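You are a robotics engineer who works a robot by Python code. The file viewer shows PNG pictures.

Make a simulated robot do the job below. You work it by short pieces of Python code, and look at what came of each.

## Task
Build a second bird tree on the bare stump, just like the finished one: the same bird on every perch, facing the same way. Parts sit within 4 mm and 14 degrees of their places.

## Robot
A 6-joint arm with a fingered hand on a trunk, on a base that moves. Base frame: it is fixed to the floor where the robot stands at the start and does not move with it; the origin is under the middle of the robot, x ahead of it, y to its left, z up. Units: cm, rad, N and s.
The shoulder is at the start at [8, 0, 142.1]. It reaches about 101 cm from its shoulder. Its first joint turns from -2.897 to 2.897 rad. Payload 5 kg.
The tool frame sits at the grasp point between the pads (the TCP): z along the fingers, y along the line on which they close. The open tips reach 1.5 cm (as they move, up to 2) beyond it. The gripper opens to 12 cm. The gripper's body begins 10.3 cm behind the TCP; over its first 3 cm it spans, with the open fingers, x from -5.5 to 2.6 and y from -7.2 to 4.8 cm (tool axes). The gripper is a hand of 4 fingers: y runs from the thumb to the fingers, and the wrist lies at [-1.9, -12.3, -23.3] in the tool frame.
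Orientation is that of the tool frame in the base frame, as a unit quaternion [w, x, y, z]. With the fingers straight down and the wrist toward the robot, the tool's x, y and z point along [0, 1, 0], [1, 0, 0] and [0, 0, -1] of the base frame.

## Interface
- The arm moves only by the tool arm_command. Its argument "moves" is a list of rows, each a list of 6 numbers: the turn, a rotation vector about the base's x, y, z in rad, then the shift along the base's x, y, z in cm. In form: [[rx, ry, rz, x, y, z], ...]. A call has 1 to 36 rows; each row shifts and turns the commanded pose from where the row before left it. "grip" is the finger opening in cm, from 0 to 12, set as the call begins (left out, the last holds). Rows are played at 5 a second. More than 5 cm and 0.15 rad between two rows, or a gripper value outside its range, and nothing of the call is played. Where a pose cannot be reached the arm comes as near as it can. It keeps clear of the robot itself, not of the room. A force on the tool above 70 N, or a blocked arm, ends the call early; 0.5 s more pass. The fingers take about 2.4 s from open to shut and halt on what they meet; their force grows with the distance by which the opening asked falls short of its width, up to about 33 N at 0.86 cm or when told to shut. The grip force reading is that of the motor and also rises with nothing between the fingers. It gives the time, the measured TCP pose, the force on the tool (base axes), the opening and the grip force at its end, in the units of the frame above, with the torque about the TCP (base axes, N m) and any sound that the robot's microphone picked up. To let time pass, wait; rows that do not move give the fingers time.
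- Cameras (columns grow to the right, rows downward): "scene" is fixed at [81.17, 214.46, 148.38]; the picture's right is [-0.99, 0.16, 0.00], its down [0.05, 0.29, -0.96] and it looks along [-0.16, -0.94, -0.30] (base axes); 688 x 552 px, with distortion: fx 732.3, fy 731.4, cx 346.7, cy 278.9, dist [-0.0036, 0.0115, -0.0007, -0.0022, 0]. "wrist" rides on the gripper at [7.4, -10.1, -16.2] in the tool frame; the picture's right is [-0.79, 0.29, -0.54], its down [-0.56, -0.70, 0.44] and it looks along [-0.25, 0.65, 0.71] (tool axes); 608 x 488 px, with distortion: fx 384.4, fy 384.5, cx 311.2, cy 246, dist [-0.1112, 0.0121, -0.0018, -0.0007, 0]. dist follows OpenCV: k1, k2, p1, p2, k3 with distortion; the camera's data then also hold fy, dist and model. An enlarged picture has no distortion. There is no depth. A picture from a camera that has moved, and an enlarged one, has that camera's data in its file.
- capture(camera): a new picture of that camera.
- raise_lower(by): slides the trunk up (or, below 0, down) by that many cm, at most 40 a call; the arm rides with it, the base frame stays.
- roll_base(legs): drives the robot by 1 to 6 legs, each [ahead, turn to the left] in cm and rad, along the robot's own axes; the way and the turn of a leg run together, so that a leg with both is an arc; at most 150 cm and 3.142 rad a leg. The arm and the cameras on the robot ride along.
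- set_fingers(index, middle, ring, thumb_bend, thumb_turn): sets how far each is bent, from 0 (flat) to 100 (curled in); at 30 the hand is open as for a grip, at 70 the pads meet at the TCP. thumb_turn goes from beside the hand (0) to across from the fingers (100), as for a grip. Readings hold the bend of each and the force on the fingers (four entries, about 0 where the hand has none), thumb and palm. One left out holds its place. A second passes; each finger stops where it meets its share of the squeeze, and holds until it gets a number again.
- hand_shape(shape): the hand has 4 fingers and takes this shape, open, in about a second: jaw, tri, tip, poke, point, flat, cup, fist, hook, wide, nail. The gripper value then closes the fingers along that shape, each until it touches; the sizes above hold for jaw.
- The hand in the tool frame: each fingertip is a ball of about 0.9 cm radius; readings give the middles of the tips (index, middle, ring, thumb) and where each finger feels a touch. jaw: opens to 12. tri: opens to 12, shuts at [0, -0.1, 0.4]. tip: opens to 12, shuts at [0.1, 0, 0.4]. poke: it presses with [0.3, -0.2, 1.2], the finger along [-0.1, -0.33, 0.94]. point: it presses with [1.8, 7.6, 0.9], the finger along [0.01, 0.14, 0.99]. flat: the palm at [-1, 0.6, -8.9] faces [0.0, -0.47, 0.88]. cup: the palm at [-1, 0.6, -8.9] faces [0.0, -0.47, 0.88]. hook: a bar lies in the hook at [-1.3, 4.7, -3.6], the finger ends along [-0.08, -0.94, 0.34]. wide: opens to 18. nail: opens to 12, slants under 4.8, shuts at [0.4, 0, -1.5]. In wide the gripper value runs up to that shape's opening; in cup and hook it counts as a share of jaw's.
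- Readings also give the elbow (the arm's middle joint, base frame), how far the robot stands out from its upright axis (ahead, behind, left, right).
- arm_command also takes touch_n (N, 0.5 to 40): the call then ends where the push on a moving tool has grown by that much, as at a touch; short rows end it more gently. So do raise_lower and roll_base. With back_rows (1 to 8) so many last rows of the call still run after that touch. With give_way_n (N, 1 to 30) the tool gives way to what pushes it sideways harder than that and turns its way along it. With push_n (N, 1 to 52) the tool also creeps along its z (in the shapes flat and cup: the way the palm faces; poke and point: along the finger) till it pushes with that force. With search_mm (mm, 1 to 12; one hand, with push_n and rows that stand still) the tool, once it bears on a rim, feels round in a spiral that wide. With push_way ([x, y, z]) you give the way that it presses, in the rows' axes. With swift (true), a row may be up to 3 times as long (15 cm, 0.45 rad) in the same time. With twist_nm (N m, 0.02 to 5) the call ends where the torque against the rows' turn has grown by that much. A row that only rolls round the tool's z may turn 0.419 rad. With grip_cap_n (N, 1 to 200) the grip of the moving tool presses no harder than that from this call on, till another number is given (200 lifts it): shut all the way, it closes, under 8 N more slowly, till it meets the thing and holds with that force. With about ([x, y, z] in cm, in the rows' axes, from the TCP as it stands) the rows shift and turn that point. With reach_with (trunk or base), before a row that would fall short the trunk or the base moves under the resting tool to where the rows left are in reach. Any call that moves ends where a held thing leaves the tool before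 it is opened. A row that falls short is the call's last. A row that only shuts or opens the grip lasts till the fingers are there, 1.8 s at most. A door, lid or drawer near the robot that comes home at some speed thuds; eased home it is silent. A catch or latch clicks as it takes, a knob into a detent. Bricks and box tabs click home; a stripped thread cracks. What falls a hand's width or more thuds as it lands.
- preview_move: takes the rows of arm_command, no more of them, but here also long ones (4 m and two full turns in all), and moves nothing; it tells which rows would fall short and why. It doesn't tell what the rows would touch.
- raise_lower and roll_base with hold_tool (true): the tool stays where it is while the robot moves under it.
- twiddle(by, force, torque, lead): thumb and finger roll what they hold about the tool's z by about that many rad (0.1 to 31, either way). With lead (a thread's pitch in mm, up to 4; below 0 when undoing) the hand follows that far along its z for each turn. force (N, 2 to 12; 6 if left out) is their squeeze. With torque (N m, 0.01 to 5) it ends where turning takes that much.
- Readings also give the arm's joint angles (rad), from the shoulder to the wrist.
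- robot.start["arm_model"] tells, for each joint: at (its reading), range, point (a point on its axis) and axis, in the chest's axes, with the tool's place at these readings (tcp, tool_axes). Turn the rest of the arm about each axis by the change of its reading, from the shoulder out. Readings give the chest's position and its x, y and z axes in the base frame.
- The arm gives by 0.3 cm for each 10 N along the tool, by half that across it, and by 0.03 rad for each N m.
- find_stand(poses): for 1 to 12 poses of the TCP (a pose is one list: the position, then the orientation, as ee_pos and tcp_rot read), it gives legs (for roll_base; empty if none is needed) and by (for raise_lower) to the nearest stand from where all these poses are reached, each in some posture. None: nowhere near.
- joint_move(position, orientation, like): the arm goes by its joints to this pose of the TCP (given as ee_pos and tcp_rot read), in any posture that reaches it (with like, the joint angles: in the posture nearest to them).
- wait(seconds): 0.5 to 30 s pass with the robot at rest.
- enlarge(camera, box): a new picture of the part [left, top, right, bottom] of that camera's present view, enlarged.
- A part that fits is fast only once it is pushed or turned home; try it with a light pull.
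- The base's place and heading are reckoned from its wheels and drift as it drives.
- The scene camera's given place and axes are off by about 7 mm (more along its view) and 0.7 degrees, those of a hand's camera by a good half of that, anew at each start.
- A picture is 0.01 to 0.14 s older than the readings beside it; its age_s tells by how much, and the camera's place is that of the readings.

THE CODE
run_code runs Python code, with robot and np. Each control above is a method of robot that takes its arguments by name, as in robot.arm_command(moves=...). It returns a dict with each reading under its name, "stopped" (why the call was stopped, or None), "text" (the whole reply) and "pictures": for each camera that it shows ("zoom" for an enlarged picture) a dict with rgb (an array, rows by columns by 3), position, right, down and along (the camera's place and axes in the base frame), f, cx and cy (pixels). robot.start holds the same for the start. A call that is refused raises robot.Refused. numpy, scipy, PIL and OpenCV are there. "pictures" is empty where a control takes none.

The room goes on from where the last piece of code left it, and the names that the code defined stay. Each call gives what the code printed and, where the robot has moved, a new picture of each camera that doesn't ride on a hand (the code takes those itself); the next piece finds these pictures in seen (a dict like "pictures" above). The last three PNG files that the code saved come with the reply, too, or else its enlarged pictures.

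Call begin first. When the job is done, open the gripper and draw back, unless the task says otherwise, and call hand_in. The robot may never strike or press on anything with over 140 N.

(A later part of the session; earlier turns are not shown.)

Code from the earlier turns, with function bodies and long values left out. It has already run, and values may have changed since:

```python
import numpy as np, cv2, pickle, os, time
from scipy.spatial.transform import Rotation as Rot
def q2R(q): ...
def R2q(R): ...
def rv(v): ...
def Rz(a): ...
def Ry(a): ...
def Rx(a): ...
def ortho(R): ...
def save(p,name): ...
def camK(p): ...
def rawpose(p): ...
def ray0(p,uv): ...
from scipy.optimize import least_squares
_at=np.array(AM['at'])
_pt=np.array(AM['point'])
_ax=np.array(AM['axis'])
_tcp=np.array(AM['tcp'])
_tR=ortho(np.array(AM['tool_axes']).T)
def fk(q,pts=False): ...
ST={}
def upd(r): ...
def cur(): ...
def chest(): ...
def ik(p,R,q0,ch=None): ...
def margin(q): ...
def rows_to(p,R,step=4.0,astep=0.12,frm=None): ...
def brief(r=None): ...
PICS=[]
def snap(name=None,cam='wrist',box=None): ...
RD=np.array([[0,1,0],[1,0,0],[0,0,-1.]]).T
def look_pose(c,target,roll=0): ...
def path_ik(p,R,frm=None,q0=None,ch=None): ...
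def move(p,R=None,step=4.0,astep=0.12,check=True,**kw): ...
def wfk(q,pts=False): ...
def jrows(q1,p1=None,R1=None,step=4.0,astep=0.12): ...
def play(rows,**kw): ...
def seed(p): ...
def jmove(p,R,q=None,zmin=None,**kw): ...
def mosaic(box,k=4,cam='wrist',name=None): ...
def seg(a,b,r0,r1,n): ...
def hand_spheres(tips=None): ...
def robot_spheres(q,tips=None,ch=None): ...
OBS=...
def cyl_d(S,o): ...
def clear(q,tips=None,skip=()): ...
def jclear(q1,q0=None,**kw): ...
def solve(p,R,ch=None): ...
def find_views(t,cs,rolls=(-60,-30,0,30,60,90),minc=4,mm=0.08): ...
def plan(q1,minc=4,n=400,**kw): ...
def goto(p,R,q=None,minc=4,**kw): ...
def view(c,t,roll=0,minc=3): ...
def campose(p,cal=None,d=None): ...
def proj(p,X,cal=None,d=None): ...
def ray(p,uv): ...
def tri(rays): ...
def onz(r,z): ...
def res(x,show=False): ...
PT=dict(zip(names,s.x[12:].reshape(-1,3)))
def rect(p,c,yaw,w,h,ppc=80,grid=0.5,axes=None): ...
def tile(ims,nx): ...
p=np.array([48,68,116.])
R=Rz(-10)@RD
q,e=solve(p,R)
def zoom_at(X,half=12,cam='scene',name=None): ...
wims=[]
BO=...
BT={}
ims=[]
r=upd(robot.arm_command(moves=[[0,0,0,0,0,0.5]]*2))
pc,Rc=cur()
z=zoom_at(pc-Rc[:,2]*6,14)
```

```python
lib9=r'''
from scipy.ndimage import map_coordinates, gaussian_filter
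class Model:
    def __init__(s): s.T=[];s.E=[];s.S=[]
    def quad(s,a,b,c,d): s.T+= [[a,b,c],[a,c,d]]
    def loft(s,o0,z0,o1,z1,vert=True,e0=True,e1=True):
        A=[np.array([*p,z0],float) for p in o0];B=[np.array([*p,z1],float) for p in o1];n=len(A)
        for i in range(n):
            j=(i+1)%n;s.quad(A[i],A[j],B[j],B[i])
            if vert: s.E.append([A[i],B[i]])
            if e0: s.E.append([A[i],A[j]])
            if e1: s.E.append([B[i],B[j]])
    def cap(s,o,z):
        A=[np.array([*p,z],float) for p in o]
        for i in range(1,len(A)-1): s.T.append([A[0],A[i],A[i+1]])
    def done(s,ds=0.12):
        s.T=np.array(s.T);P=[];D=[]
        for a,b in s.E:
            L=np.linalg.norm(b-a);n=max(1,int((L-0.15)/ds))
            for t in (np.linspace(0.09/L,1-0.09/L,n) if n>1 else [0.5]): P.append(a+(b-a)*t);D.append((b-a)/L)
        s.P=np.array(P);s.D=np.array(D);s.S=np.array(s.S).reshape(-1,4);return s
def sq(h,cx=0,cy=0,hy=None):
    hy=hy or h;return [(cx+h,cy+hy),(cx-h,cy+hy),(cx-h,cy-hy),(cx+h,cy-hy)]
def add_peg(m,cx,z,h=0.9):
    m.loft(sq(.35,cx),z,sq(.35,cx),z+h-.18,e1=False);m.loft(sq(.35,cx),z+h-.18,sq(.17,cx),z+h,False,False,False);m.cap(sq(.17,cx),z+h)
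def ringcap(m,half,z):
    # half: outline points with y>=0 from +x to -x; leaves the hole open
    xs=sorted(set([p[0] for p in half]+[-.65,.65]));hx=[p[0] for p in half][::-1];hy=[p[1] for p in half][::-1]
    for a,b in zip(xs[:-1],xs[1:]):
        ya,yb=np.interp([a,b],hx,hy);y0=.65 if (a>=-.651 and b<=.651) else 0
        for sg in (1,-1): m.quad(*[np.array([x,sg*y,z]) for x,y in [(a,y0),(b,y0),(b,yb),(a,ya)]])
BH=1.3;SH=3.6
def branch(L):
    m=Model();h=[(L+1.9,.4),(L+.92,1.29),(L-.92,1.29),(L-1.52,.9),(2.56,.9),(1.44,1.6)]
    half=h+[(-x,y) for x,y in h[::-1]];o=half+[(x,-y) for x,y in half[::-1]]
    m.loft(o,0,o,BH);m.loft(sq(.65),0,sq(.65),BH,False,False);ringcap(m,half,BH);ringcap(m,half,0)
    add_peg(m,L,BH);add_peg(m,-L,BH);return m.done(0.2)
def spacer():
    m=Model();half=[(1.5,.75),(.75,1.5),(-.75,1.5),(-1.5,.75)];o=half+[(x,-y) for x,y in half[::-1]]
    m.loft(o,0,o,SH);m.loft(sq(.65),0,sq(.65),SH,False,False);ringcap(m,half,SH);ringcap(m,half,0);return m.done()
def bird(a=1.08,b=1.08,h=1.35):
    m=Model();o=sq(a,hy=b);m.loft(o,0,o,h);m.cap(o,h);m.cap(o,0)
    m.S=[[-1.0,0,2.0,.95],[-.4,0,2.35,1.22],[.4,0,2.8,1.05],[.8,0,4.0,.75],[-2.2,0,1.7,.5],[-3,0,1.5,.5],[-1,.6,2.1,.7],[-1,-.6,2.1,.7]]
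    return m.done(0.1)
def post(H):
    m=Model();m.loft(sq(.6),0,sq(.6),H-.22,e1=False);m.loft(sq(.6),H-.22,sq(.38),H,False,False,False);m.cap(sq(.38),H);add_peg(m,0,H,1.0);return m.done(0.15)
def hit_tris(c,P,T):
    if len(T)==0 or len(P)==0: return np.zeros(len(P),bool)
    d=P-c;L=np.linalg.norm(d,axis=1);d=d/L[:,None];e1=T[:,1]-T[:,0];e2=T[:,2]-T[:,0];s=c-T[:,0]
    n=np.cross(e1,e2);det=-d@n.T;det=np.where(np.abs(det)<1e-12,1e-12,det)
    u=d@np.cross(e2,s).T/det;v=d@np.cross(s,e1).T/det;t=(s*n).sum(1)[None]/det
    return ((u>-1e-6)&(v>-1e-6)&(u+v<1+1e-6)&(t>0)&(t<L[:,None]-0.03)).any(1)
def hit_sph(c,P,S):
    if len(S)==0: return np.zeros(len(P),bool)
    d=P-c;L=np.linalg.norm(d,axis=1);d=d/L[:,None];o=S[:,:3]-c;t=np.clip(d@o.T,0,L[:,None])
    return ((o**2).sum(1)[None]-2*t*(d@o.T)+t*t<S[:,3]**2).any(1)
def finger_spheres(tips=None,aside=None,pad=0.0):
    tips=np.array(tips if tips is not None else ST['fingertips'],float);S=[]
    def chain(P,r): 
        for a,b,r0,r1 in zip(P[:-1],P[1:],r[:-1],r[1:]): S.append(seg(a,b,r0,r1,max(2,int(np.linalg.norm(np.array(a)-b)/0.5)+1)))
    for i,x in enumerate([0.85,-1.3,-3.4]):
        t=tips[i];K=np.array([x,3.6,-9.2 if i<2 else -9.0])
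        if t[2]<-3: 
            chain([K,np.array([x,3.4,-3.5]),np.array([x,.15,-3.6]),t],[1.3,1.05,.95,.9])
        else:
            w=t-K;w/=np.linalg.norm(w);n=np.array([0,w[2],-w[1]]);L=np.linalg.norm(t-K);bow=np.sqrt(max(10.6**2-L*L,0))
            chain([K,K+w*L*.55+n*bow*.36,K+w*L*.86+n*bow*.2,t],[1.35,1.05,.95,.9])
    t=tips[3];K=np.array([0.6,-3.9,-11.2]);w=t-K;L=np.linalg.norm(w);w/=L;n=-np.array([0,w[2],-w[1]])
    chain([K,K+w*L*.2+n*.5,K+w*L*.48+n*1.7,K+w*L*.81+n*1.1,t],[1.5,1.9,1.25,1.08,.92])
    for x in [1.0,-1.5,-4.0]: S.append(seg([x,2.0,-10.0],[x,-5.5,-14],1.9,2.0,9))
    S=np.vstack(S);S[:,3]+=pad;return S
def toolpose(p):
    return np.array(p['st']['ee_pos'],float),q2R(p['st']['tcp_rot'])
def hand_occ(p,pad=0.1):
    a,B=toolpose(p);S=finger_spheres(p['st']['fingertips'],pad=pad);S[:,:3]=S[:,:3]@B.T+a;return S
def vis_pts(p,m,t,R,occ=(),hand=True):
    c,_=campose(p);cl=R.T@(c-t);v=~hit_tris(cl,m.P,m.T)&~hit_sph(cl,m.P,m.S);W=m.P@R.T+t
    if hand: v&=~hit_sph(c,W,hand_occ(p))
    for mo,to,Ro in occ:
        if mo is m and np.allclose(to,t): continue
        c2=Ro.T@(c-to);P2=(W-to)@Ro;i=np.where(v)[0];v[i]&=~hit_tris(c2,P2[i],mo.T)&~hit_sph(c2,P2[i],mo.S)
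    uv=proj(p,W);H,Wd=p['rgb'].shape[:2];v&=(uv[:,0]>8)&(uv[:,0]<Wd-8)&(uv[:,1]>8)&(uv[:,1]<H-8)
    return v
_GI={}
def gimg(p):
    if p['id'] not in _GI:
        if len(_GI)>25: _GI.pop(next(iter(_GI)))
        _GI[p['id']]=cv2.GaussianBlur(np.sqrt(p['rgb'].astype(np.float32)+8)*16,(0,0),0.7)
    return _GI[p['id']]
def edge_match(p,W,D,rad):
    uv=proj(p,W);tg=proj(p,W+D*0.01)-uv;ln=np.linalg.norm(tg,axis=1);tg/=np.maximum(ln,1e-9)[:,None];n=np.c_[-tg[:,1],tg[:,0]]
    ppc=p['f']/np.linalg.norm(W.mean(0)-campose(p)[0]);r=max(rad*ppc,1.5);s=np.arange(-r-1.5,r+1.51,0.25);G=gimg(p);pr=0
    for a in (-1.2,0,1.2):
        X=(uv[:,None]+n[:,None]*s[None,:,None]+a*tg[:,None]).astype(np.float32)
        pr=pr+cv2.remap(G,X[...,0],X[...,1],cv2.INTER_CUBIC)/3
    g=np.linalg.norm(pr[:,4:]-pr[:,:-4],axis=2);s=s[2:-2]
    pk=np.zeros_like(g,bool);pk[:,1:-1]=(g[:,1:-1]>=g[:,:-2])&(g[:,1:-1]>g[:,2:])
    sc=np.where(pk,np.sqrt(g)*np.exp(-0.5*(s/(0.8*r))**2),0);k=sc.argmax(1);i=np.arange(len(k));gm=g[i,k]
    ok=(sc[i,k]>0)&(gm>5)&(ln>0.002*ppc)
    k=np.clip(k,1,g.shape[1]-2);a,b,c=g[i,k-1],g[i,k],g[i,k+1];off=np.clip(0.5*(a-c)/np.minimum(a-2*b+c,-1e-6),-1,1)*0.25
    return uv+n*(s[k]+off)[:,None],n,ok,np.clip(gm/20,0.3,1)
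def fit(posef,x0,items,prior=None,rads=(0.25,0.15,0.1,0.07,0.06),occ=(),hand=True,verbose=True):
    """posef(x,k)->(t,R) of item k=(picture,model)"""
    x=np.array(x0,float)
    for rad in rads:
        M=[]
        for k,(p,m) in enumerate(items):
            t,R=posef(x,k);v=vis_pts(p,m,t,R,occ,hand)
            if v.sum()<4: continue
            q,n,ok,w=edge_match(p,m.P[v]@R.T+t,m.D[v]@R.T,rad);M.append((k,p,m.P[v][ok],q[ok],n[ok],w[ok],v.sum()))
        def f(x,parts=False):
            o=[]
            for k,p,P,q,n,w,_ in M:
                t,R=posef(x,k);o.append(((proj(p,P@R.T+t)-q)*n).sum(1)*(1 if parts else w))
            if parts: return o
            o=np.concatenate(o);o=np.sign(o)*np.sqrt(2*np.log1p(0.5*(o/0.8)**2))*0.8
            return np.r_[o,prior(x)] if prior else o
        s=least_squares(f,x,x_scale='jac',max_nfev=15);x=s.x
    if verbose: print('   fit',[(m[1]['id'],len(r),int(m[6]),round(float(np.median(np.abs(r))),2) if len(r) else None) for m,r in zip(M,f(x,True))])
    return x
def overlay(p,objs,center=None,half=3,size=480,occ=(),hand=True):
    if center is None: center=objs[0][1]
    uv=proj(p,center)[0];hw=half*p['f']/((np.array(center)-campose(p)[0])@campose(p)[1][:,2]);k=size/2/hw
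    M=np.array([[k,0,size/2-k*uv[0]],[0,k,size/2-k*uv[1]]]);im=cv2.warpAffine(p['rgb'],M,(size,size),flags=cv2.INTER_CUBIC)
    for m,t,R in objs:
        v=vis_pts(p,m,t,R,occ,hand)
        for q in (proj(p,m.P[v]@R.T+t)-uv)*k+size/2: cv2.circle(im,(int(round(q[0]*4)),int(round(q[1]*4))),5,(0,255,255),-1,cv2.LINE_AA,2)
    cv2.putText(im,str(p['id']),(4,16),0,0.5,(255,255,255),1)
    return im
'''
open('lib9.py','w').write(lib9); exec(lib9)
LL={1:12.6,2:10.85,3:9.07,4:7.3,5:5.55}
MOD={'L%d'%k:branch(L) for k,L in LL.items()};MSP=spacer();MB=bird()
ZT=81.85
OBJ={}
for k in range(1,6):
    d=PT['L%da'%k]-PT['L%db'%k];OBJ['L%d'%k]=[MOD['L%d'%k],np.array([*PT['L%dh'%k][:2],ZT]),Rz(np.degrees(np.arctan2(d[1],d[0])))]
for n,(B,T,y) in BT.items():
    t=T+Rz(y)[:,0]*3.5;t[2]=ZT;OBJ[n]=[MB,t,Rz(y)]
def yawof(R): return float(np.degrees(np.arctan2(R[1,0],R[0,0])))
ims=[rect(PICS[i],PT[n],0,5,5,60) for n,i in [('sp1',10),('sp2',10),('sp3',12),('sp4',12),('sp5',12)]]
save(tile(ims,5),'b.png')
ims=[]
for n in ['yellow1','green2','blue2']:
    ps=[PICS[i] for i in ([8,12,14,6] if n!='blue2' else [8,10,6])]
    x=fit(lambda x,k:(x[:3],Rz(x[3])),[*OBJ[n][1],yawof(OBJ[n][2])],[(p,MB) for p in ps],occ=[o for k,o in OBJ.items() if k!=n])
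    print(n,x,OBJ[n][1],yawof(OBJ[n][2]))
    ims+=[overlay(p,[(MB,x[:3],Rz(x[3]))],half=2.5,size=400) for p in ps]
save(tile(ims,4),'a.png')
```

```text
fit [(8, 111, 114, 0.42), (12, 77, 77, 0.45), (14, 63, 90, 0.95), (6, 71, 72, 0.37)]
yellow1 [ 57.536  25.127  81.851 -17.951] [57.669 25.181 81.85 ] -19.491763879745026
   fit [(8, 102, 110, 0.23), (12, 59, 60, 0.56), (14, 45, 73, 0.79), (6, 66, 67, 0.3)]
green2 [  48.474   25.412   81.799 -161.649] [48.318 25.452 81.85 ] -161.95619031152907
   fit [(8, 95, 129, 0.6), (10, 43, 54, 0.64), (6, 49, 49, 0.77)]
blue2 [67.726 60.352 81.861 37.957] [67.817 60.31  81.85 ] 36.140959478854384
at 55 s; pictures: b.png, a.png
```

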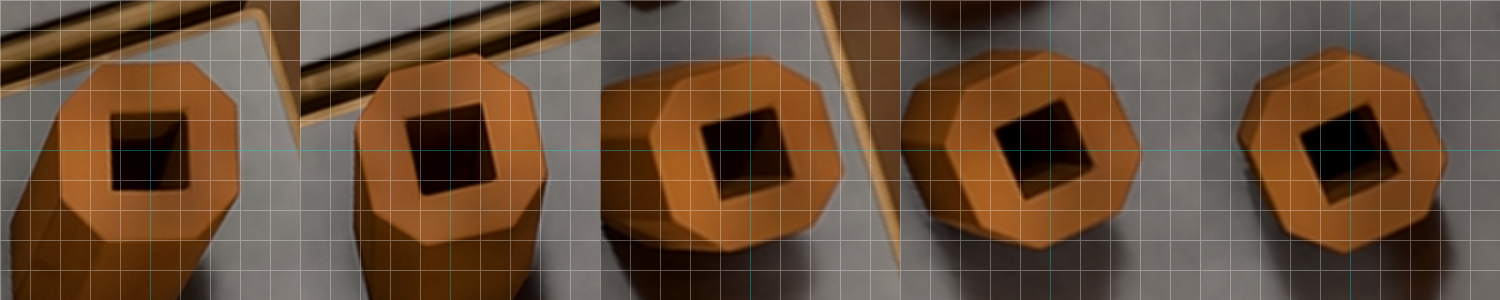

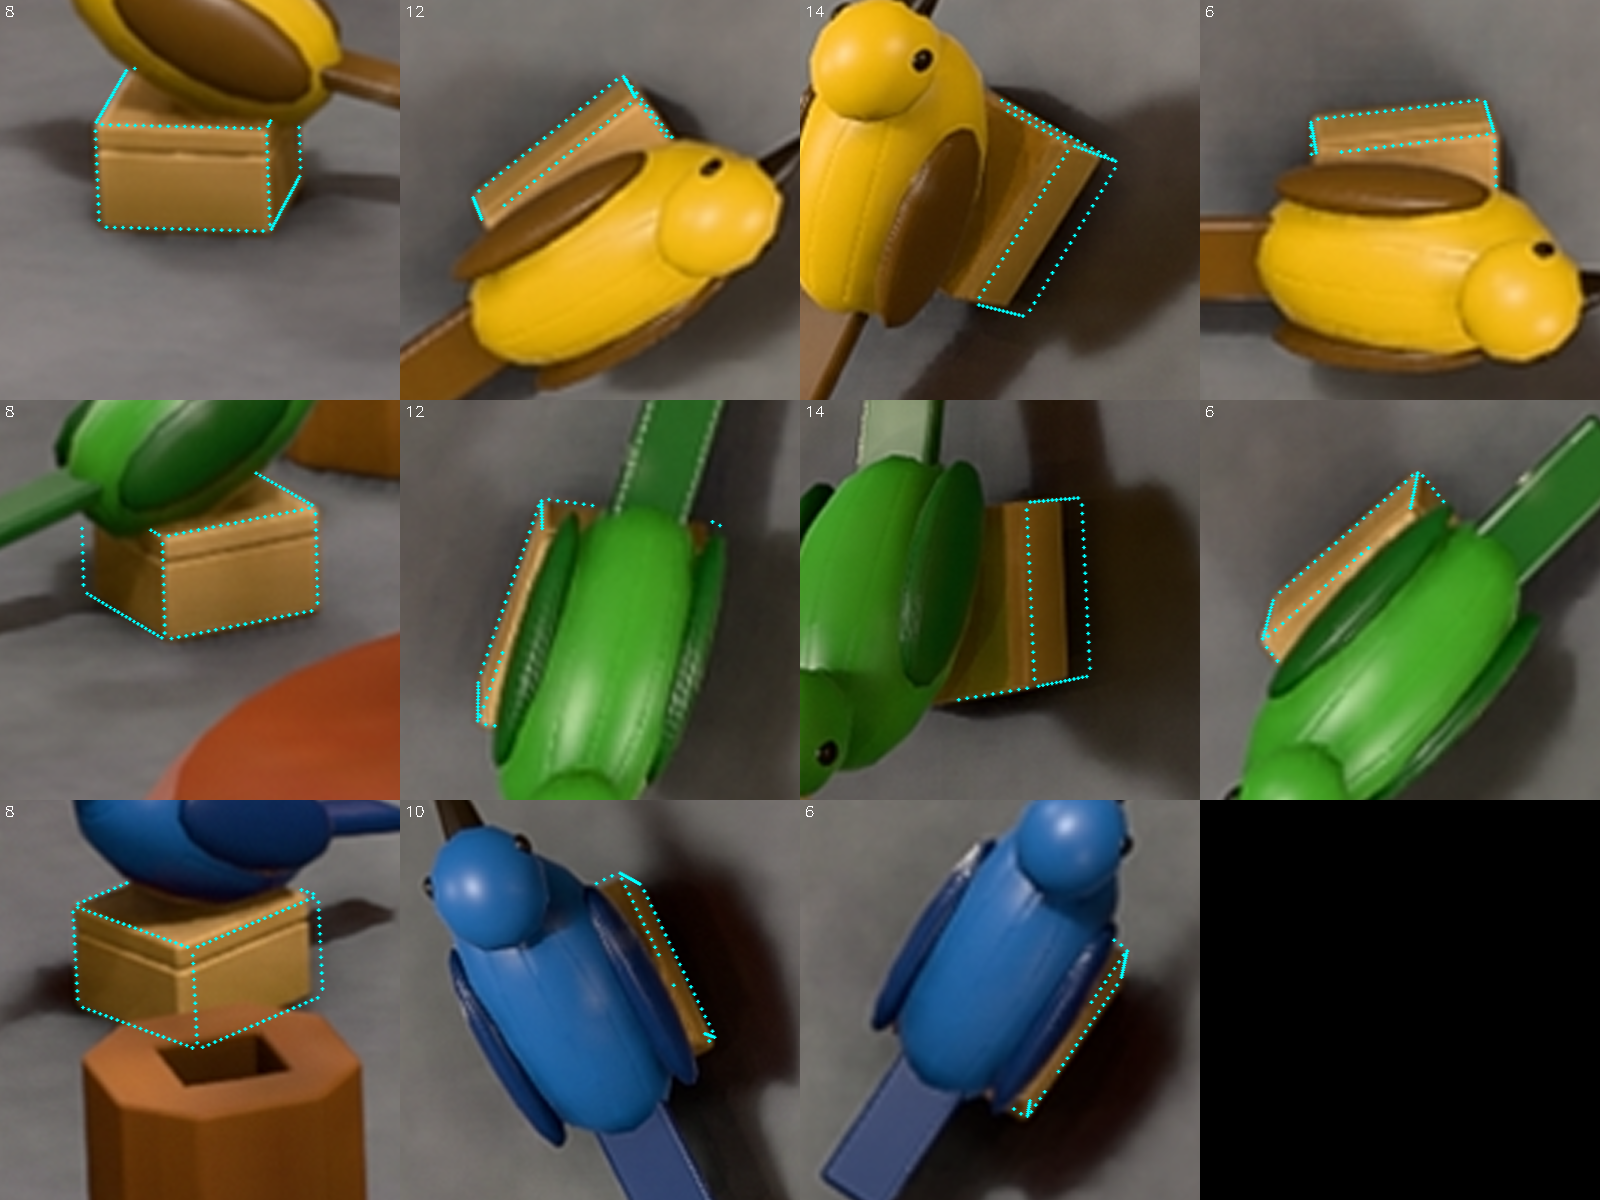

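```python
MB=bird(1.1,0.9,1.33)
for n in BT: OBJ[n][0]=MB
for n,y in dict(sp1=1,sp2=11,sp3=16,sp4=24,sp5=25).items(): OBJ[n]=[MSP,np.array([*PT[n][:2],ZT]),Rz(y)]
ALLP=[PICS[i] for i in (6,8,10,12,14,16)]
def refit(n,ps,z=None,verbose=False,rads=(0.25,0.15,0.1,0.07,0.06)):
    m,t,R=OBJ[n];occ=[o for k,o in OBJ.items() if k!=n and np.linalg.norm(o[1]-t)<25]
    x0=np.array([*t,yawof(R)]);zz=ZT if z is None else z
    x=fit(lambda x,k:(x[:3],Rz(x[3])),x0,[(p,m) for p in ps],prior=lambda x:np.r_[(x[:2]-x0[:2])/0.3,(x[2]-zz)/0.02,(x[3]-x0[3])/2],occ=occ,verbose=verbose,rads=rads)
    OBJ[n]=[m,x[:3],Rz(x[3])];print(n,x,'moved',x-x0);return x
t0=time.time()
for n in OBJ: refit(n,[p for p in ALLP if p['id']!=16],verbose=True)
print(time.time()-t0)
ims=[]
for n,ii in [('yellow1',[8,14]),('green2',[8,14]),('blue2',[8,10]),('white1',[8,12]),('toucan',[8,6]),('red2',[8,12]),('sp1',[8,10]),('sp5',[8,14])]:
    ims+=[overlay(PICS[i],[OBJ[n]],center=OBJ[n][1]+[0,0,1.3],half=2.8,size=380) for i in ii]
save(tile(ims,4),'a.png')
```

```text
fit [(6, 81, 82, 0.28), (8, 415, 438, 0.38), (12, 394, 480, 0.81), (14, 456, 497, 0.53)]
L1 [ 47.912   6.981  81.838 101.768] moved [-0.03   0.029 -0.012 -0.021]
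   fit [(6, 398, 438, 0.82), (8, 426, 448, 0.45), (10, 381, 438, 0.31), (12, 118, 167, 1.06), (14, 0, 16, None)]
L2 [ 60.373  54.842  81.75  107.433] moved [ 0.018 -0.074 -0.1    0.002]
   fit [(6, 139, 193, 0.58), (8, 371, 387, 0.44), (12, 406, 411, 0.38), (14, 238, 247, 0.28)]
L3 [ 64.433   7.502  81.938 107.441] moved [ 0.013 -0.022  0.088 -0.313]
   fit [(6, 343, 355, 0.3), (8, 308, 336, 0.52), (10, 78, 104, 0.79), (12, 203, 345, 1.37), (14, 177, 213, 0.9)]
L4 [ 74.318  44.873  81.928 108.055] moved [ 0.085 -0.015  0.078  0.162]
   fit [(8, 273, 285, 0.6), (10, 97, 116, 0.42), (12, 243, 301, 1.11), (14, 56, 147, 0.94)]
L5 [ 86.091  50.671  81.927 107.601] moved [ 0.058 -0.028  0.077 -0.141]
   fit [(6, 28, 28, 1.01), (8, 98, 100, 0.6), (10, 32, 33, 0.45), (12, 0, 35, None)]
blue1 [75.01  66.002 81.838 40.546] moved [-0.066 -0.121 -0.012  0.971]
   fit [(6, 24, 24, 0.72), (8, 88, 88, 0.53), (10, 28, 28, 0.47), (12, 0, 39, None)]
blue2 [67.764 60.185 81.843 36.324] moved [-0.053 -0.125 -0.007  0.183]
   fit [(6, 74, 76, 0.75), (8, 68, 69, 0.5), (10, 53, 72, 0.3), (12, 76, 87, 0.29)]
green1 [  77.053   58.951   81.786 -146.328] moved [ 0.115 -0.039 -0.064 -0.229]
   fit [(6, 65, 65, 0.42), (8, 73, 84, 1.05), (10, 53, 53, 0.47), (12, 51, 51, 0.83)]
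white1 [ 78.55   52.328  81.864 126.082] moved [-0.035 -0.027  0.014 -0.069]
   fit [(6, 58, 61, 0.76), (8, 105, 105, 0.32), (12, 57, 60, 1.19), (14, 91, 110, 0.77)]
red1 [  81.338   42.716   81.92  -171.702] moved [ 0.154  0.026  0.07  -0.628]
   fit [(6, 19, 31, 0.64), (8, 94, 104, 0.54), (10, 6, 30, 0.65), (12, 17, 17, 0.44)]
toucan [ 67.842  48.832  81.844 108.52 ] moved [ 0.108 -0.158 -0.006  4.283]
   fit [(6, 53, 53, 0.65), (8, 104, 104, 0.44), (12, 57, 57, 0.52), (14, 79, 80, 0.71)]
yellow1 [ 57.568  25.247  81.817 -19.155] moved [-0.101  0.067 -0.033  0.337]
   fit [(6, 50, 51, 0.49), (8, 101, 101, 0.42), (12, 31, 31, 0.54), (14, 65, 65, 0.62)]
green2 [  48.425   25.542   81.784 -161.325] moved [ 0.106  0.09  -0.066  0.632]
   fit [(6, 66, 86, 0.43), (8, 63, 64, 0.49), (12, 80, 89, 0.28)]
yellow2 [56.698 13.686 81.869 90.345] moved [-0.048 -0.115  0.019 -0.24 ]
   fit [(8, 32, 33, 0.54), (12, 24, 24, 0.71), (14, 6, 17, 1.0)]
red2 [  57.011    3.737   81.87  -102.512] moved [0.042 0.112 0.02  1.085]
   fit [(8, 85, 89, 0.29), (12, 48, 53, 0.69)]
white2 [ 60.81   -3.801  81.869 -80.208] moved [-0.02   0.034  0.019  0.061]
   fit [(6, 265, 284, 0.31), (8, 257, 284, 0.49), (10, 248, 284, 0.93)]
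sp1 [77.755 72.772 81.819  0.069] moved [ 0.052  0.01  -0.031 -0.931]
   fit [(6, 266, 284, 0.34), (8, 225, 284, 0.73), (10, 232, 284, 0.77)]
sp2 [68.255 70.309 81.767 12.252] moved [ 0.052  0.01  -0.083  1.252]
   fit [(8, 230, 255, 0.49), (10, 136, 136, 0.26), (12, 245, 284, 0.49), (14, 148, 205, 1.08)]
sp3 [88.773 40.343 81.922 16.428] moved [ 0.078 -0.05   0.072  0.428]
   fit [(6, 141, 155, 0.39), (8, 162, 172, 0.46), (12, 247, 284, 0.59), (14, 270, 284, 0.57)]
sp4 [81.795 37.873 81.907 24.704] moved [0.027 0.015 0.057 0.704]
   fit [(6, 273, 284, 0.33), (8, 257, 284, 0.69), (12, 142, 284, 0.91), (14, 244, 284, 0.56)]
sp5 [71.339 35.727 81.859 24.214] moved [ 0.076 -0.034  0.009 -0.786]
9.000970840454102
at 55 s; pictures: a.png
```

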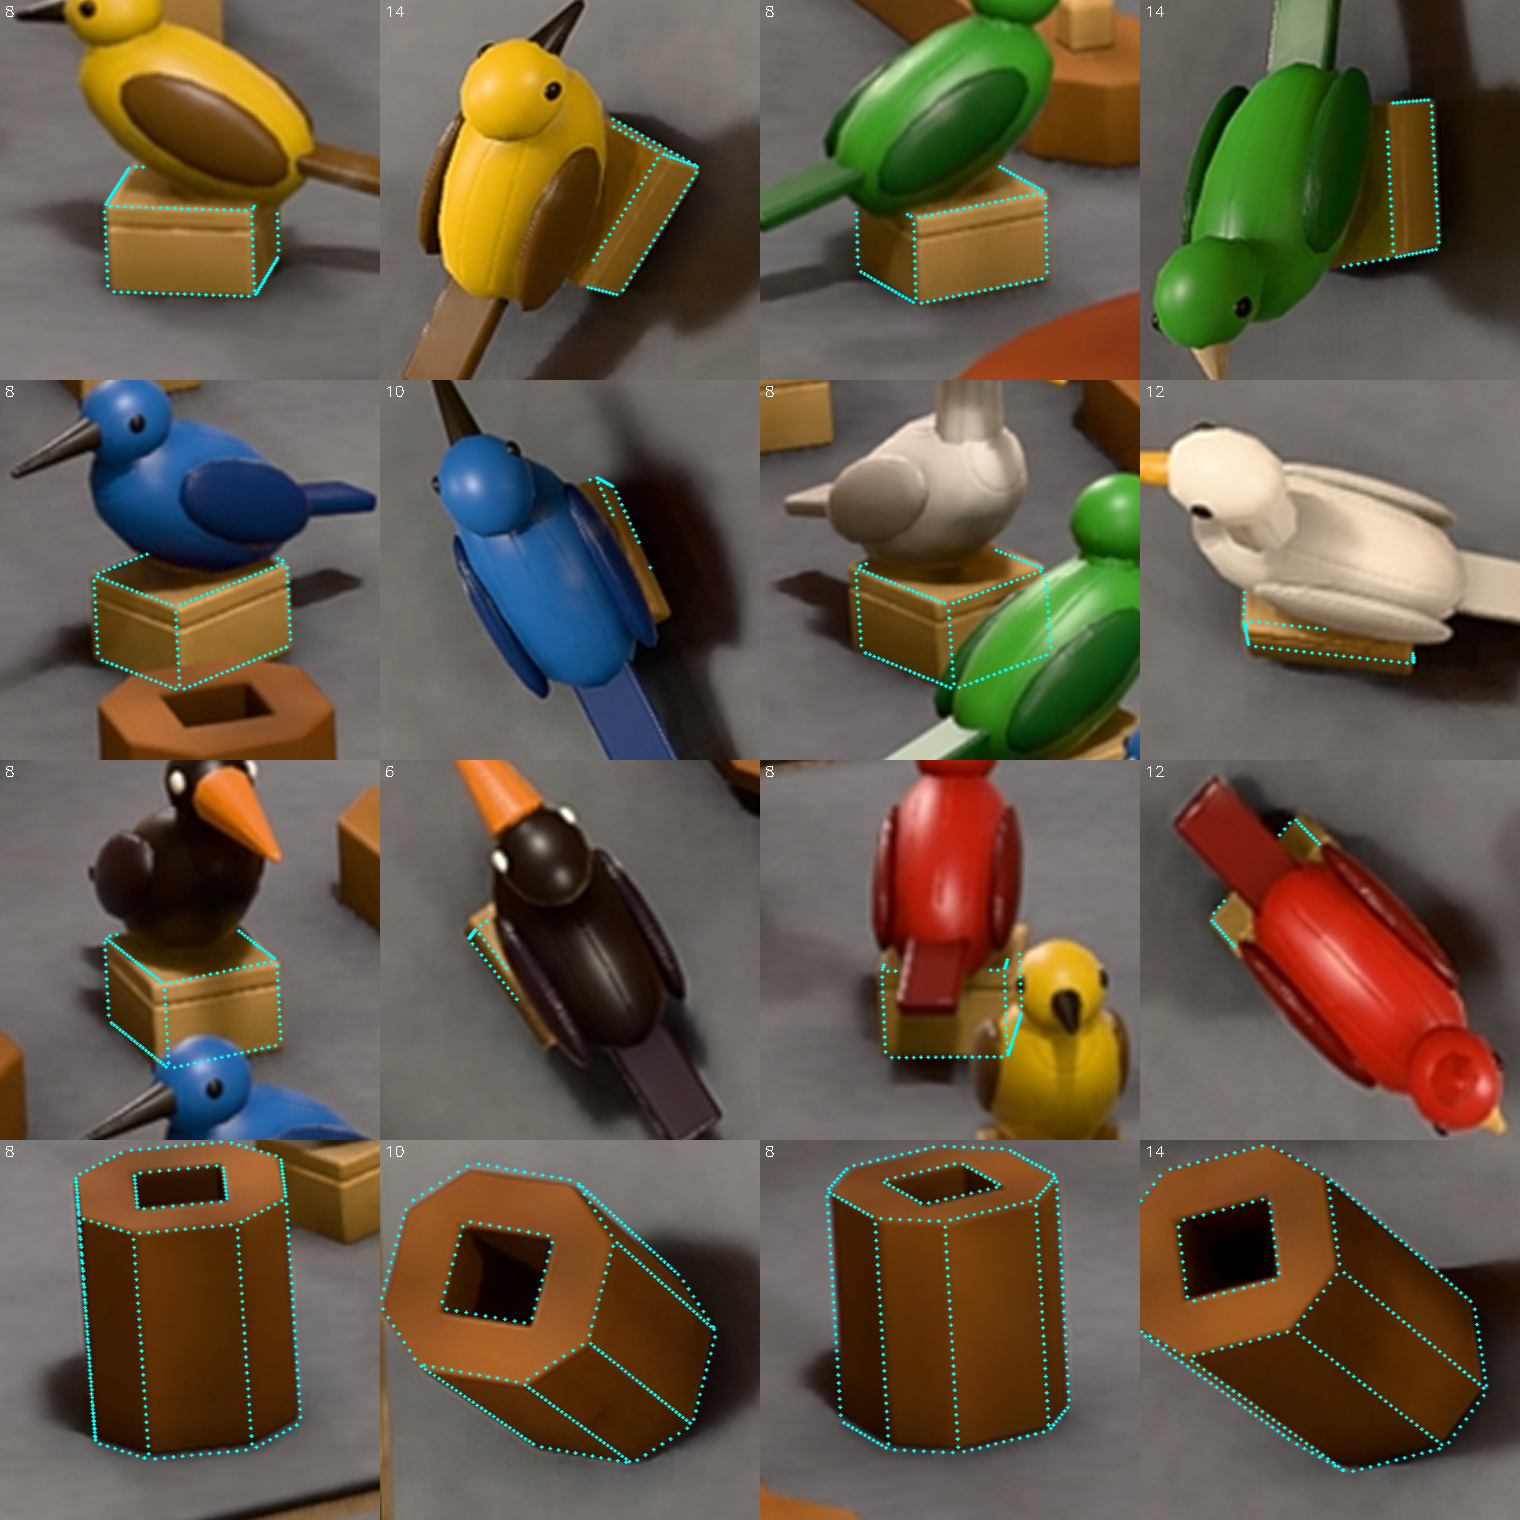

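```python
print(tri([ray(PICS[8],(1287,849)),ray(PICS[6],(424,935))]))
H=25.0;MP=post(H)
best=[]
for y0 in [20,30,40]:
    x=fit(lambda x,k:(x[:3],Rz(x[3])),[43.95,43.6,85.25,y0],[(PICS[8],MP),(PICS[6],MP)],rads=(0.3,0.2,0.15,0.1,0.07));print(x);best.append(x)
x=best[1]
ims=[overlay(PICS[i],[(MP,x[:3],Rz(x[3]))],center=x[:3]+[0,0,h],half=2,size=400) for i in (8,6) for h in (0.5,H)]
# finished tree
g=tri([ray(PICS[8],(494,727)),ray(PICS[14],(477,298)),ray(PICS[16],(575,950))]);w=tri([ray(PICS[16],(1322,810)),ray(PICS[8],(137,514))]);gb=tri([ray(PICS[16],(482,896)),ray(PICS[14],(358,242)),ray(PICS[12],(749,832))])
print(g,w,gb,np.degrees(np.arctan2(*(gb[0]-w[0])[1::-1])))
yT=np.degrees(np.arctan2(*(gb[0]-w[0])[1::-1]));cT=g[0]-Rz(yT)[:,0]*12.6;cT[2]=85.25
for k in range(1,6):
    xx=fit(lambda x,k_:(x[:3],Rz(x[3])),[*cT[:2],85.25+4.9*(k-1),yT+90*((k+1)%2)],[(PICS[i],MOD['L%d'%k]) for i in (8,12,16)],rads=(0.5,0.3,0.2,0.1,0.07));print(k,xx)
    if k==1: cT=xx[:3].copy();yT=xx[3]
    if k in(1,5): ims+=[overlay(PICS[i],[(MOD['L%d'%k],xx[:3],Rz(xx[3]))],half=LL[k]+2,size=400) for i in (8,16)]
save(tile(ims,4),'a.png')
```

```text
(array([44.223, 43.732, 85.223]), [0.084, 0.084])
   fit [(8, 510, 524, 0.86), (6, 518, 524, 0.38)]
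[44.09  43.585 85.297 17.811]
   fit [(8, 512, 524, 0.87), (6, 519, 524, 0.37)]
[44.09  43.585 85.297 17.817]
   fit [(8, 511, 524, 0.86), (6, 519, 524, 0.38)]
[44.09  43.585 85.297 17.809]
(array([76.148, 25.583, 87.344]), [0.291, 0.116, 0.24]) (array([92.456,  2.021, 92.052]), [0.067, 0.067]) (array([74.945, 27.407, 91.234]), [0.104, 0.091, 0.04]) 124.59753441816443
   fit [(8, 373, 512, 0.69), (12, 245, 336, 0.52), (16, 380, 511, 0.47)]
1 [ 83.473  15.116  85.603 124.199]
   fit [(8, 132, 462, 0.33), (12, 56, 293, 0.83), (16, 320, 463, 0.55)]
2 [ 83.44   15.353  90.217 214.296]
   fit [(8, 286, 410, 0.55), (12, 157, 181, 0.67), (16, 299, 417, 0.74)]
3 [ 83.424  15.139  95.667 124.147]
   fit [(8, 82, 354, 1.14), (12, 17, 118, 0.47), (16, 155, 352, 0.74)]
4 [ 83.315  14.863  99.938 214.276]
   fit [(8, 130, 301, 1.06), (12, 14, 33, 1.05), (16, 70, 309, 0.69)]
5 [ 83.429  15.109 104.856 124.424]
at 55 s; pictures: a.png
```

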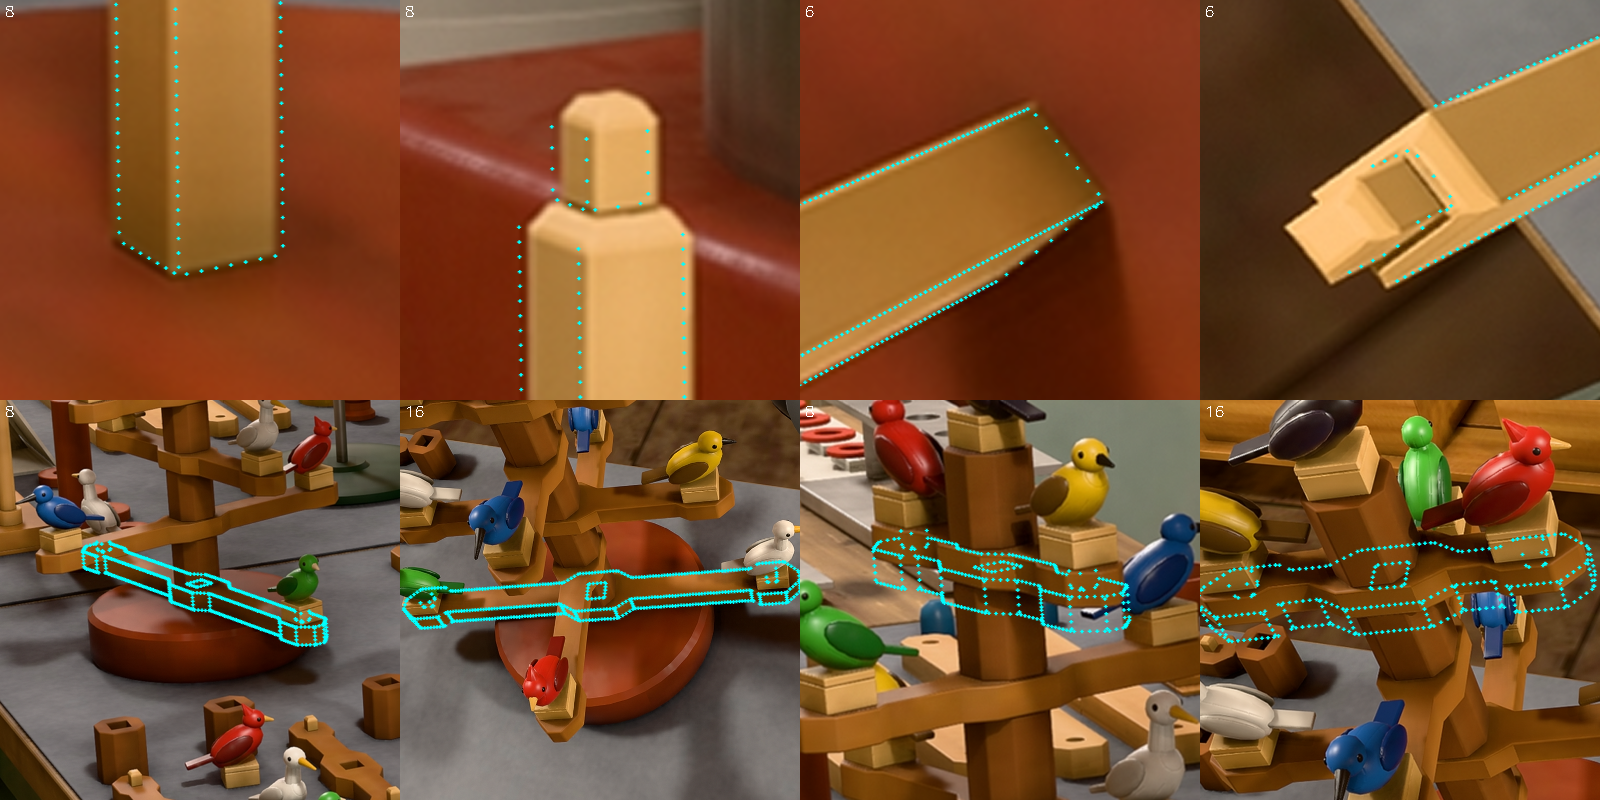

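```python
lib10=r'''
from scipy.spatial import cKDTree
_W0=_pt[5].copy();_wt=_tR.T@(_W0-_tcp);_sh=_pt[1].copy()
_axn=np.array([a/np.linalg.norm(a) if np.linalg.norm(a)>0 else a for a in _ax])
def _rod(a,t): return cv2.Rodrigues(a*t)[0]
_az0=np.arctan2(_W0[1]-_sh[1],_W0[0]-_sh[0]);_er=np.array([np.cos(_az0),np.sin(_az0),0])
_e=np.array([(_pt[3]-_sh)@_er,(_pt[3]-_sh)[2]]);_w=np.array([(_W0-_pt[3])@_er,(_W0-_pt[3])[2]])
_L1=np.linalg.norm(_e);_L2=np.linalg.norm(_w);_a1=np.arctan2(_e[1],_e[0]);_a2=np.arctan2(_w[1],_w[0])-_a1
def _ang(a,u,v):
    u=u-a*(a@u);v=v-a*(a@v);return np.arctan2(a@np.cross(u,v),u@v)
def wrap(a): return (a+np.pi)%(2*np.pi)-np.pi
def aik(p,R,ch=None,sgn=-1):
    cp,cR=ch if ch is not None else chest()
    pl=cR.T@(np.array(p)-cp);Rl=cR.T@R;W=pl+Rl@_wt-_sh
    r=np.hypot(W[0],W[1]);D=np.hypot(r,W[2]);c=(D*D-_L1**2-_L2**2)/(2*_L1*_L2)
    if abs(c)>1: return None
    b=np.arccos(c);a=np.arctan2(W[2],r)-np.arctan2(_L2*np.sin(b),_L1+_L2*np.cos(b))
    q=_at.copy();q[0]=wrap(_at[0]-(np.arctan2(W[1],W[0])-_az0));q[1]=_at[1]+a-_a1;q[3]=_at[3]+b-_a2
    Rp=_rod(_axn[0],q[0]-_at[0])@_rod(_axn[1],q[1]-_at[1])@_rod(_axn[3],q[3]-_at[3])
    M=Rp.T@Rl@_tR.T;a5,a6,a7=_axn[4:7];v=M@a7
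    q[5]=sgn*np.arccos(np.clip(a5@v,-1,1));u=_rod(a6,q[5]-_at[5])@a7
    q[4]=wrap(_at[4]+_ang(a5,u,v));M2=(_rod(a5,q[4]-_at[4])@_rod(a6,q[5]-_at[5])).T@M
    q[6]=wrap(_at[6]+_ang(a7,a6,M2@a6));return q
def qok(q,m=0.06):
    return q is not None and margin(q)>m and q[3]>0.42 and abs(q[5])>0.2 and q[1]>-0.12
def GR(psi,tau,roll=0):
    """tool axes: +x toward azimuth psi, raised by tau; z leans toward psi"""
    e=Rz(psi)[:,0];up=np.array([0,0,1.]);t=np.radians(tau)
    x=e*np.cos(t)+up*np.sin(t);z=e*np.sin(t)-up*np.cos(t);R=np.array([x,np.cross(z,x),z]).T
    return rv(e*np.radians(roll))@R
def cloud(m,kind=None):
    if getattr(m,'C',None) is None:
        C=[m.P];rng=np.random.default_rng(0)
        A=np.linalg.norm(np.cross(m.T[:,1]-m.T[:,0],m.T[:,2]-m.T[:,0]),axis=1)/2
        for T,a in zip(m.T,A):
            w=rng.dirichlet([1,1,1],int(a*6)+1);C.append(w@T)
        S=list(m.S)
        if len(S): S+=[[.8,0,5.1,.7],[1.8,0,4.1,.45],[2.6,0,4.1,.35],[3.4,0,4.1,.25],[2.3,0,5.1,.3],[-3.4,0,1.45,.45]]
        for s in S:
            d=rng.normal(size=(int(60*s[3]**2)+12,3));d/=np.linalg.norm(d,axis=1)[:,None];C.append(s[:3]+d*s[3])
        m.C=np.vstack(C)
    return m.C
def scene_tree(objs):
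    return cKDTree(np.vstack([cloud(m)@R.T+t for m,t,R in objs]))
TIPS_TIP=lambda g:[[0.2,g/2+0.85,0.52],[-1.12,-0.4,-5.5],[-3.3,-0.8,-6.5],[-0.05,-g/2-0.92,0.38]]
TIPS_FNG=lambda g:[[0.62,g/2+0.85,0.48],[-1.49,4.24,0.53],[-3.53,4.2,0.0],[0.1,-g/2-0.92,0.36]]
_BODY=np.vstack([seg([-1.6,-6,-14.5],[-1.9,-12.3,-23.3],4.0,4.8,5),seg([7.4,-10.1,-16.2],[8.2,-12,-18.5],2.8,2.8,2),seg([7.4,-11,-17.5],[0,-9,-18],1.8,1.8,4)])
_HC={}
def hand_spheres(tips=None):
    tips=np.round(np.array(tips if tips is not None else ST['fingertips'],float),1);k=tips.tobytes()
    if k not in _HC: _HC[k]=np.vstack([finger_spheres(tips),_BODY])
    return _HC[k]
def arm_spheres(q,ch=None):
    cp,cR=ch if ch is not None else chest();P=fk(q,True)[2]@cR.T+cp
    return np.vstack([seg(P[1],P[3],6.5,6,10),seg(P[3],P[4],6,5.2,4),seg(P[4],P[5],5.2,5.2,9)])
def sph_clear(S,tree=None,skip=('post','stump','table')):
    d=min((float(cyl_d(S,o).min()),n) for n,o in OBS.items() if n not in skip)
    if tree is not None: d=min(d,(float((tree.query(S[:,:3])[0]-S[:,3]).min()),'parts'))
    return d
def hand_clear(p,R,tips,tree):
    S=hand_spheres(tips).copy();S[:,:3]=S[:,:3]@R.T+p;return sph_clear(S,tree)
'''
open('lib10.py','w').write(lib10); exec(lib10)
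pc,Rc=cur();print(aik(pc,Rc),ST['joint angles'])
OBS.update({'tree1':(83.4,15.1,16,0,97.5),'tree2':(83.4,15.1,11.8,0,107.5),'tree3':(83.4,15.1,7.6,0,112.5),'tree4':(83.4,15.1,4,0,116)})
POST=[MP,np.array([44.05,43.6,85.3]),Rz(107.8)];YA=107.8
def tree_objs(nl,ns,birds=()):
    o=[POST]
    for k in range(1,nl+1): o.append([MOD['L%d'%k],POST[1]+[0,0,4.95*(k-1)],Rz(YA+90*((k+1)%2))])
    for k in range(1,ns+1): o.append([MSP,POST[1]+[0,0,4.95*(k-1)+1.33],Rz(YA)])
    for k,s in birds: o.append([MB,*perch(k,s)])
    return o
def perch(k,s):
    if k==6: return POST[1]+[0,0,25.0],Rz(YA+180)
    y=YA+90*((k+1)%2)+(0 if s>0 else 180);return POST[1]+Rz(y)[:,0]*LL[k]+[0,0,4.95*(k-1)+1.33],Rz(y)
def stand(u,v,h=18): return Rz(18)@np.array([u,v,0]),Rz(h)
def best_trunk(p,R,st,tree,zs=range(100,157,4)):
    b=None
    for z in zs:
        ch=(st[0]+[0,0,z],st[1]);q=aik(p,R,ch)
        if not qok(q): continue
        A=arm_spheres(q,ch);c=min(sph_clear(A,tree)[0],(A[:,2]-A[:,3]).min()-ZT if True else 9)
        sc=min(c,8)+min(margin(q),0.3)*5+min(q[3]-0.42,0.3)*5
        if b is None or sc>b[0]: b=(sc,z,round(c,1),round(margin(q),2))
    return b
stands={'10,0':stand(10,0),'12,3':stand(12.5,3),'12,-4':stand(12.5,-4),'16,0':stand(16,0),'12,50':stand(12,50)}
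full=scene_tree(tree_objs(3,3))
for n,(m,t,R) in OBJ.items():
    y=yawof(R);tr=scene_tree([o for k,o in OBJ.items() if k!=n]+[POST])
    if n[0]=='L': C=[(y+a,30,TIPS_TIP(4.4),1.05) for a in (0,180)]
    elif n[:2]=='sp': C=[(y+a,ta,TIPS_TIP(4.2),2.3) for a in (0,90,180,270) for ta in (30,45)]
    else: C=[(y,ta,TIPS_TIP(3.4),1.05) for ta in (0,25)]+[(y+180,0,TIPS_FNG(3.4),1.05)]
    for psi,ta,tips,h in C:
        Rg=GR(psi,ta);p=t+[0,0,h]-Rg[:,2]*0.45;hc=hand_clear(p,Rg,tips,tr)
        res=[best_trunk(p,Rg,s,full) for s in stands.values()]
        if any(res): print('%-8s psi %4.0f tau %2d hand %.1f'%(n,psi%360,ta,hc[0]),' | '.join('%3d %4.1f %.2f'%b[1:] if b else '      -      ' for b in res))
```

```text
[-1.115  1.031  0.     0.822 -0.564 -1.663  1.192] [-1.117, 1.023, 0.0, 0.836, -0.564, -1.667, 1.192]
L1       psi  102 tau 30 hand 2.4       -       |       -       |       -       |       -       | 116 11.0 0.10
L1       psi  282 tau 30 hand 3.6       -       |       -       |       -       |       -       | 144  5.4 0.25
L2       psi  107 tau 30 hand 0.1 156  2.2 0.74 | 156  1.9 0.93 | 156  2.2 0.76 | 156  1.9 1.01 | 148 -3.0 0.82
L3       psi  107 tau 30 hand -1.2 136  8.2 0.45 | 136  8.2 0.39 | 140 10.7 0.55 | 140 10.7 0.45 |       -      
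L3       psi  287 tau 30 hand -6.2       -       | 152 -2.5 0.06 | 152 -2.5 0.18 | 156 -2.5 0.15 | 104 -4.3 0.09
L4       psi  108 tau 30 hand -1.0 148  2.0 0.84 | 152  2.0 0.79 | 152  2.0 0.72 | 156  2.0 0.73 | 128 -0.5 0.62
L5       psi  108 tau 30 hand 0.9 128  0.6 0.73 | 136  1.0 0.65 | 132  0.7 0.75 | 140  1.0 0.74 |       -      
blue1    psi   41 tau  0 hand 1.5       -       |       -       |       -       |       -       | 132  8.2 0.54
blue1    psi   41 tau 25 hand -0.4 104 -4.7 0.41 | 124 -4.0 0.56 |       -       | 124 -5.2 0.48 | 148  9.2 0.78
blue2    psi   36 tau  0 hand 2.2       -       | 120 -4.3 0.10 |       -       | 124 -5.5 0.11 | 144  8.7 0.65
blue2    psi   36 tau 25 hand 1.2 132 -2.1 0.51 | 136 -1.9 0.51 | 128 -3.5 0.40 | 140 -3.4 0.55 | 156  7.5 0.82
blue2    psi  216 tau  0 hand 1.2       -       | 124  5.1 0.37 | 112  3.4 0.34 | 132  8.1 0.51 |       -      
green1   psi   34 tau  0 hand -0.7       -       |       -       |       -       |       -       | 136  9.3 0.67
white1   psi  126 tau  0 hand 1.3 140  8.0 0.65 | 144  8.0 0.75 | 140  7.9 0.74 | 148  9.8 0.73 | 132 -2.0 0.79
white1   psi  126 tau 25 hand 0.8 132  3.1 0.79 | 140  3.3 0.70 | 136  3.1 0.78 | 144  3.3 0.74 | 104 -5.6 0.36
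red1     psi  188 tau  0 hand -1.0 112 -2.8 0.30 | 120 -2.5 0.31 | 124 -3.2 0.46 | 128 -2.8 0.39 |       -      
red1     psi    8 tau  0 hand -0.8       -       |       -       |       -       | 124  6.9 0.08 | 116  3.8 0.40
toucan   psi  109 tau  0 hand -0.2 144  3.1 0.96 | 156  2.9 0.84 | 148  3.9 1.04 | 148  3.6 0.98 | 136 -3.5 0.71
toucan   psi  109 tau 25 hand -0.0 156  7.3 0.61 | 156  6.7 0.83 | 156  7.4 0.70 | 156  6.8 0.96 | 144 -1.8 0.74
yellow1  psi  341 tau  0 hand 2.6 156  8.3 0.24 | 156  7.9 0.18 | 156  8.8 0.19 | 156  7.9 0.11 | 152 -3.2 0.51
yellow1  psi  341 tau 25 hand 0.8 152  0.6 0.15 | 152  0.6 0.16 | 152  0.9 0.07 | 152  0.8 0.10 | 136 -4.2 0.52
yellow1  psi  161 tau  0 hand 2.8 140 10.0 0.47 | 140 10.0 0.42 | 140 10.0 0.51 | 140 10.0 0.45 | 136  9.3 0.24
green2   psi  199 tau  0 hand 2.7 148 10.8 0.31 | 152 10.8 0.35 | 148 10.8 0.37 | 156 10.8 0.49 | 144 10.8 0.14
green2   psi  199 tau 25 hand 1.1 156  2.1 0.33 | 156  2.1 0.27 | 156  2.1 0.35 | 156  2.1 0.26 |       -      
green2   psi   19 tau  0 hand -0.7 156  1.2 0.25 | 156  1.2 0.25 | 156  1.2 0.19 | 156  1.2 0.19 | 152  1.1 0.90
yellow2  psi   90 tau  0 hand 0.4 128 -0.7 0.18 |       -       |       -       |       -       | 136  9.6 0.68
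yellow2  psi   90 tau 25 hand 0.6 124 -4.7 0.15 | 124 -4.7 0.13 |       -       |       -       | 124  9.6 0.35
yellow2  psi  270 tau  0 hand -2.2       -       |       -       | 156 -2.5 0.08 |       -       |       -      
red2     psi  257 tau 25 hand -4.5       -       | 156 -4.9 0.23 | 156 -4.9 0.14 | 156 -4.9 0.06 |       -      
red2     psi   77 tau  0 hand -0.7 128 -0.7 0.16 | 124 -4.7 0.07 |       -       |       -       | 124  8.1 0.58
white2   psi  280 tau  0 hand 0.5 156  1.4 0.10 | 156  1.4 0.17 | 156  1.4 0.08 | 156  1.4 0.10 |       -      
white2   psi  100 tau  0 hand 1.2 140 11.3 0.59 | 140 11.3 0.60 | 132  3.3 0.31 | 132  3.3 0.31 |       -      
sp1      psi    0 tau 30 hand -0.5       -       |       -       |       -       |       -       | 120  0.9 0.32
sp1      psi    0 tau 45 hand -0.2       -       |       -       |       -       |       -       | 132  2.5 0.51
sp1      psi   90 tau 30 hand -0.7 120 -0.7 0.51 | 128 -1.2 0.68 | 120  0.8 0.51 | 132  0.5 0.67 | 144  7.7 0.51
sp1      psi   90 tau 45 hand -0.3 128  1.3 0.42 | 132  0.2 0.66 | 128  1.3 0.46 | 136  2.1 0.61 | 140  3.6 0.52
sp2      psi   12 tau 30 hand 3.1       -       |       -       |       -       |       -       | 132  9.4 0.44
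sp2      psi   12 tau 45 hand 3.1       -       |       -       |       -       |       -       | 136  9.2 0.72
sp2      psi  102 tau 30 hand 0.4 136 -1.6 0.74 | 136 -2.0 1.00 | 136 -0.4 0.73 | 144 -0.7 0.77 | 148  4.7 0.83
sp2      psi  102 tau 45 hand -0.4 140  1.2 0.53 | 144  0.8 0.62 | 140  2.1 0.55 | 144  1.6 0.75 | 144  1.3 0.75
sp3      psi   16 tau 30 hand 0.0 128  4.3 0.54 | 136  6.5 0.54 | 132  7.4 0.43 | 140  8.1 0.56 | 128  0.7 0.64
sp3      psi   16 tau 45 hand -0.8 132  0.6 0.53 | 140  4.2 0.37 | 136  4.4 0.36 | 144  7.0 0.23 | 132 -0.9 0.72
sp3      psi  106 tau 30 hand -7.4 132 -7.8 0.75 | 136 -7.8 0.79 | 136 -7.8 0.80 | 144 -7.8 0.71 |       -      
sp3      psi  106 tau 45 hand -12.0 128 -12.5 0.73 | 132 -12.5 0.75 | 132 -12.5 0.80 | 136 -12.5 0.87 |       -      
sp4      psi   25 tau 30 hand -0.3 144  5.5 0.69 | 148  6.1 0.73 | 148  8.1 0.46 | 152  7.5 0.60 | 136 -2.8 0.95
sp4      psi   25 tau 45 hand -0.2 148  3.3 0.29 | 152  4.2 0.20 | 148  3.4 0.28 | 152  3.5 0.27 | 140 -4.1 0.87
sp4      psi  115 tau 30 hand -7.7 140 -8.1 0.85 | 144 -8.1 0.82 | 144 -8.1 0.85 | 148 -8.1 0.87 |       -      
sp4      psi  115 tau 45 hand -11.3 136 -11.7 0.76 | 140 -11.7 0.72 | 140 -11.7 0.79 | 144 -11.7 0.80 |       -      
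sp5      psi   24 tau 30 hand 2.4 152  2.5 0.64 | 152  2.3 0.71 | 152  3.0 0.58 | 156  2.8 0.55 | 144 -4.6 1.18
sp5      psi   24 tau 45 hand 1.4 152 -1.2 0.31 | 156 -0.9 0.21 | 152 -1.2 0.26 | 152 -1.4 0.34 | 152 -3.4 0.82
sp5      psi  114 tau 30 hand -3.2 156  1.0 0.71 | 156  1.0 0.84 | 156  1.0 0.86 | 156  1.0 1.02 | 120  0.3 0.38
sp5      psi  114 tau 45 hand -5.7 148 -3.1 0.88 | 152 -3.1 0.76 | 152 -3.1 0.82 | 156 -3.1 0.72 |       -      
sp5      psi  294 tau 45 hand 0.8       -       |       -       |       -       |       -       | 120  1.5 0.09
at 55 s; pictures: none, as the robot has not moved
```

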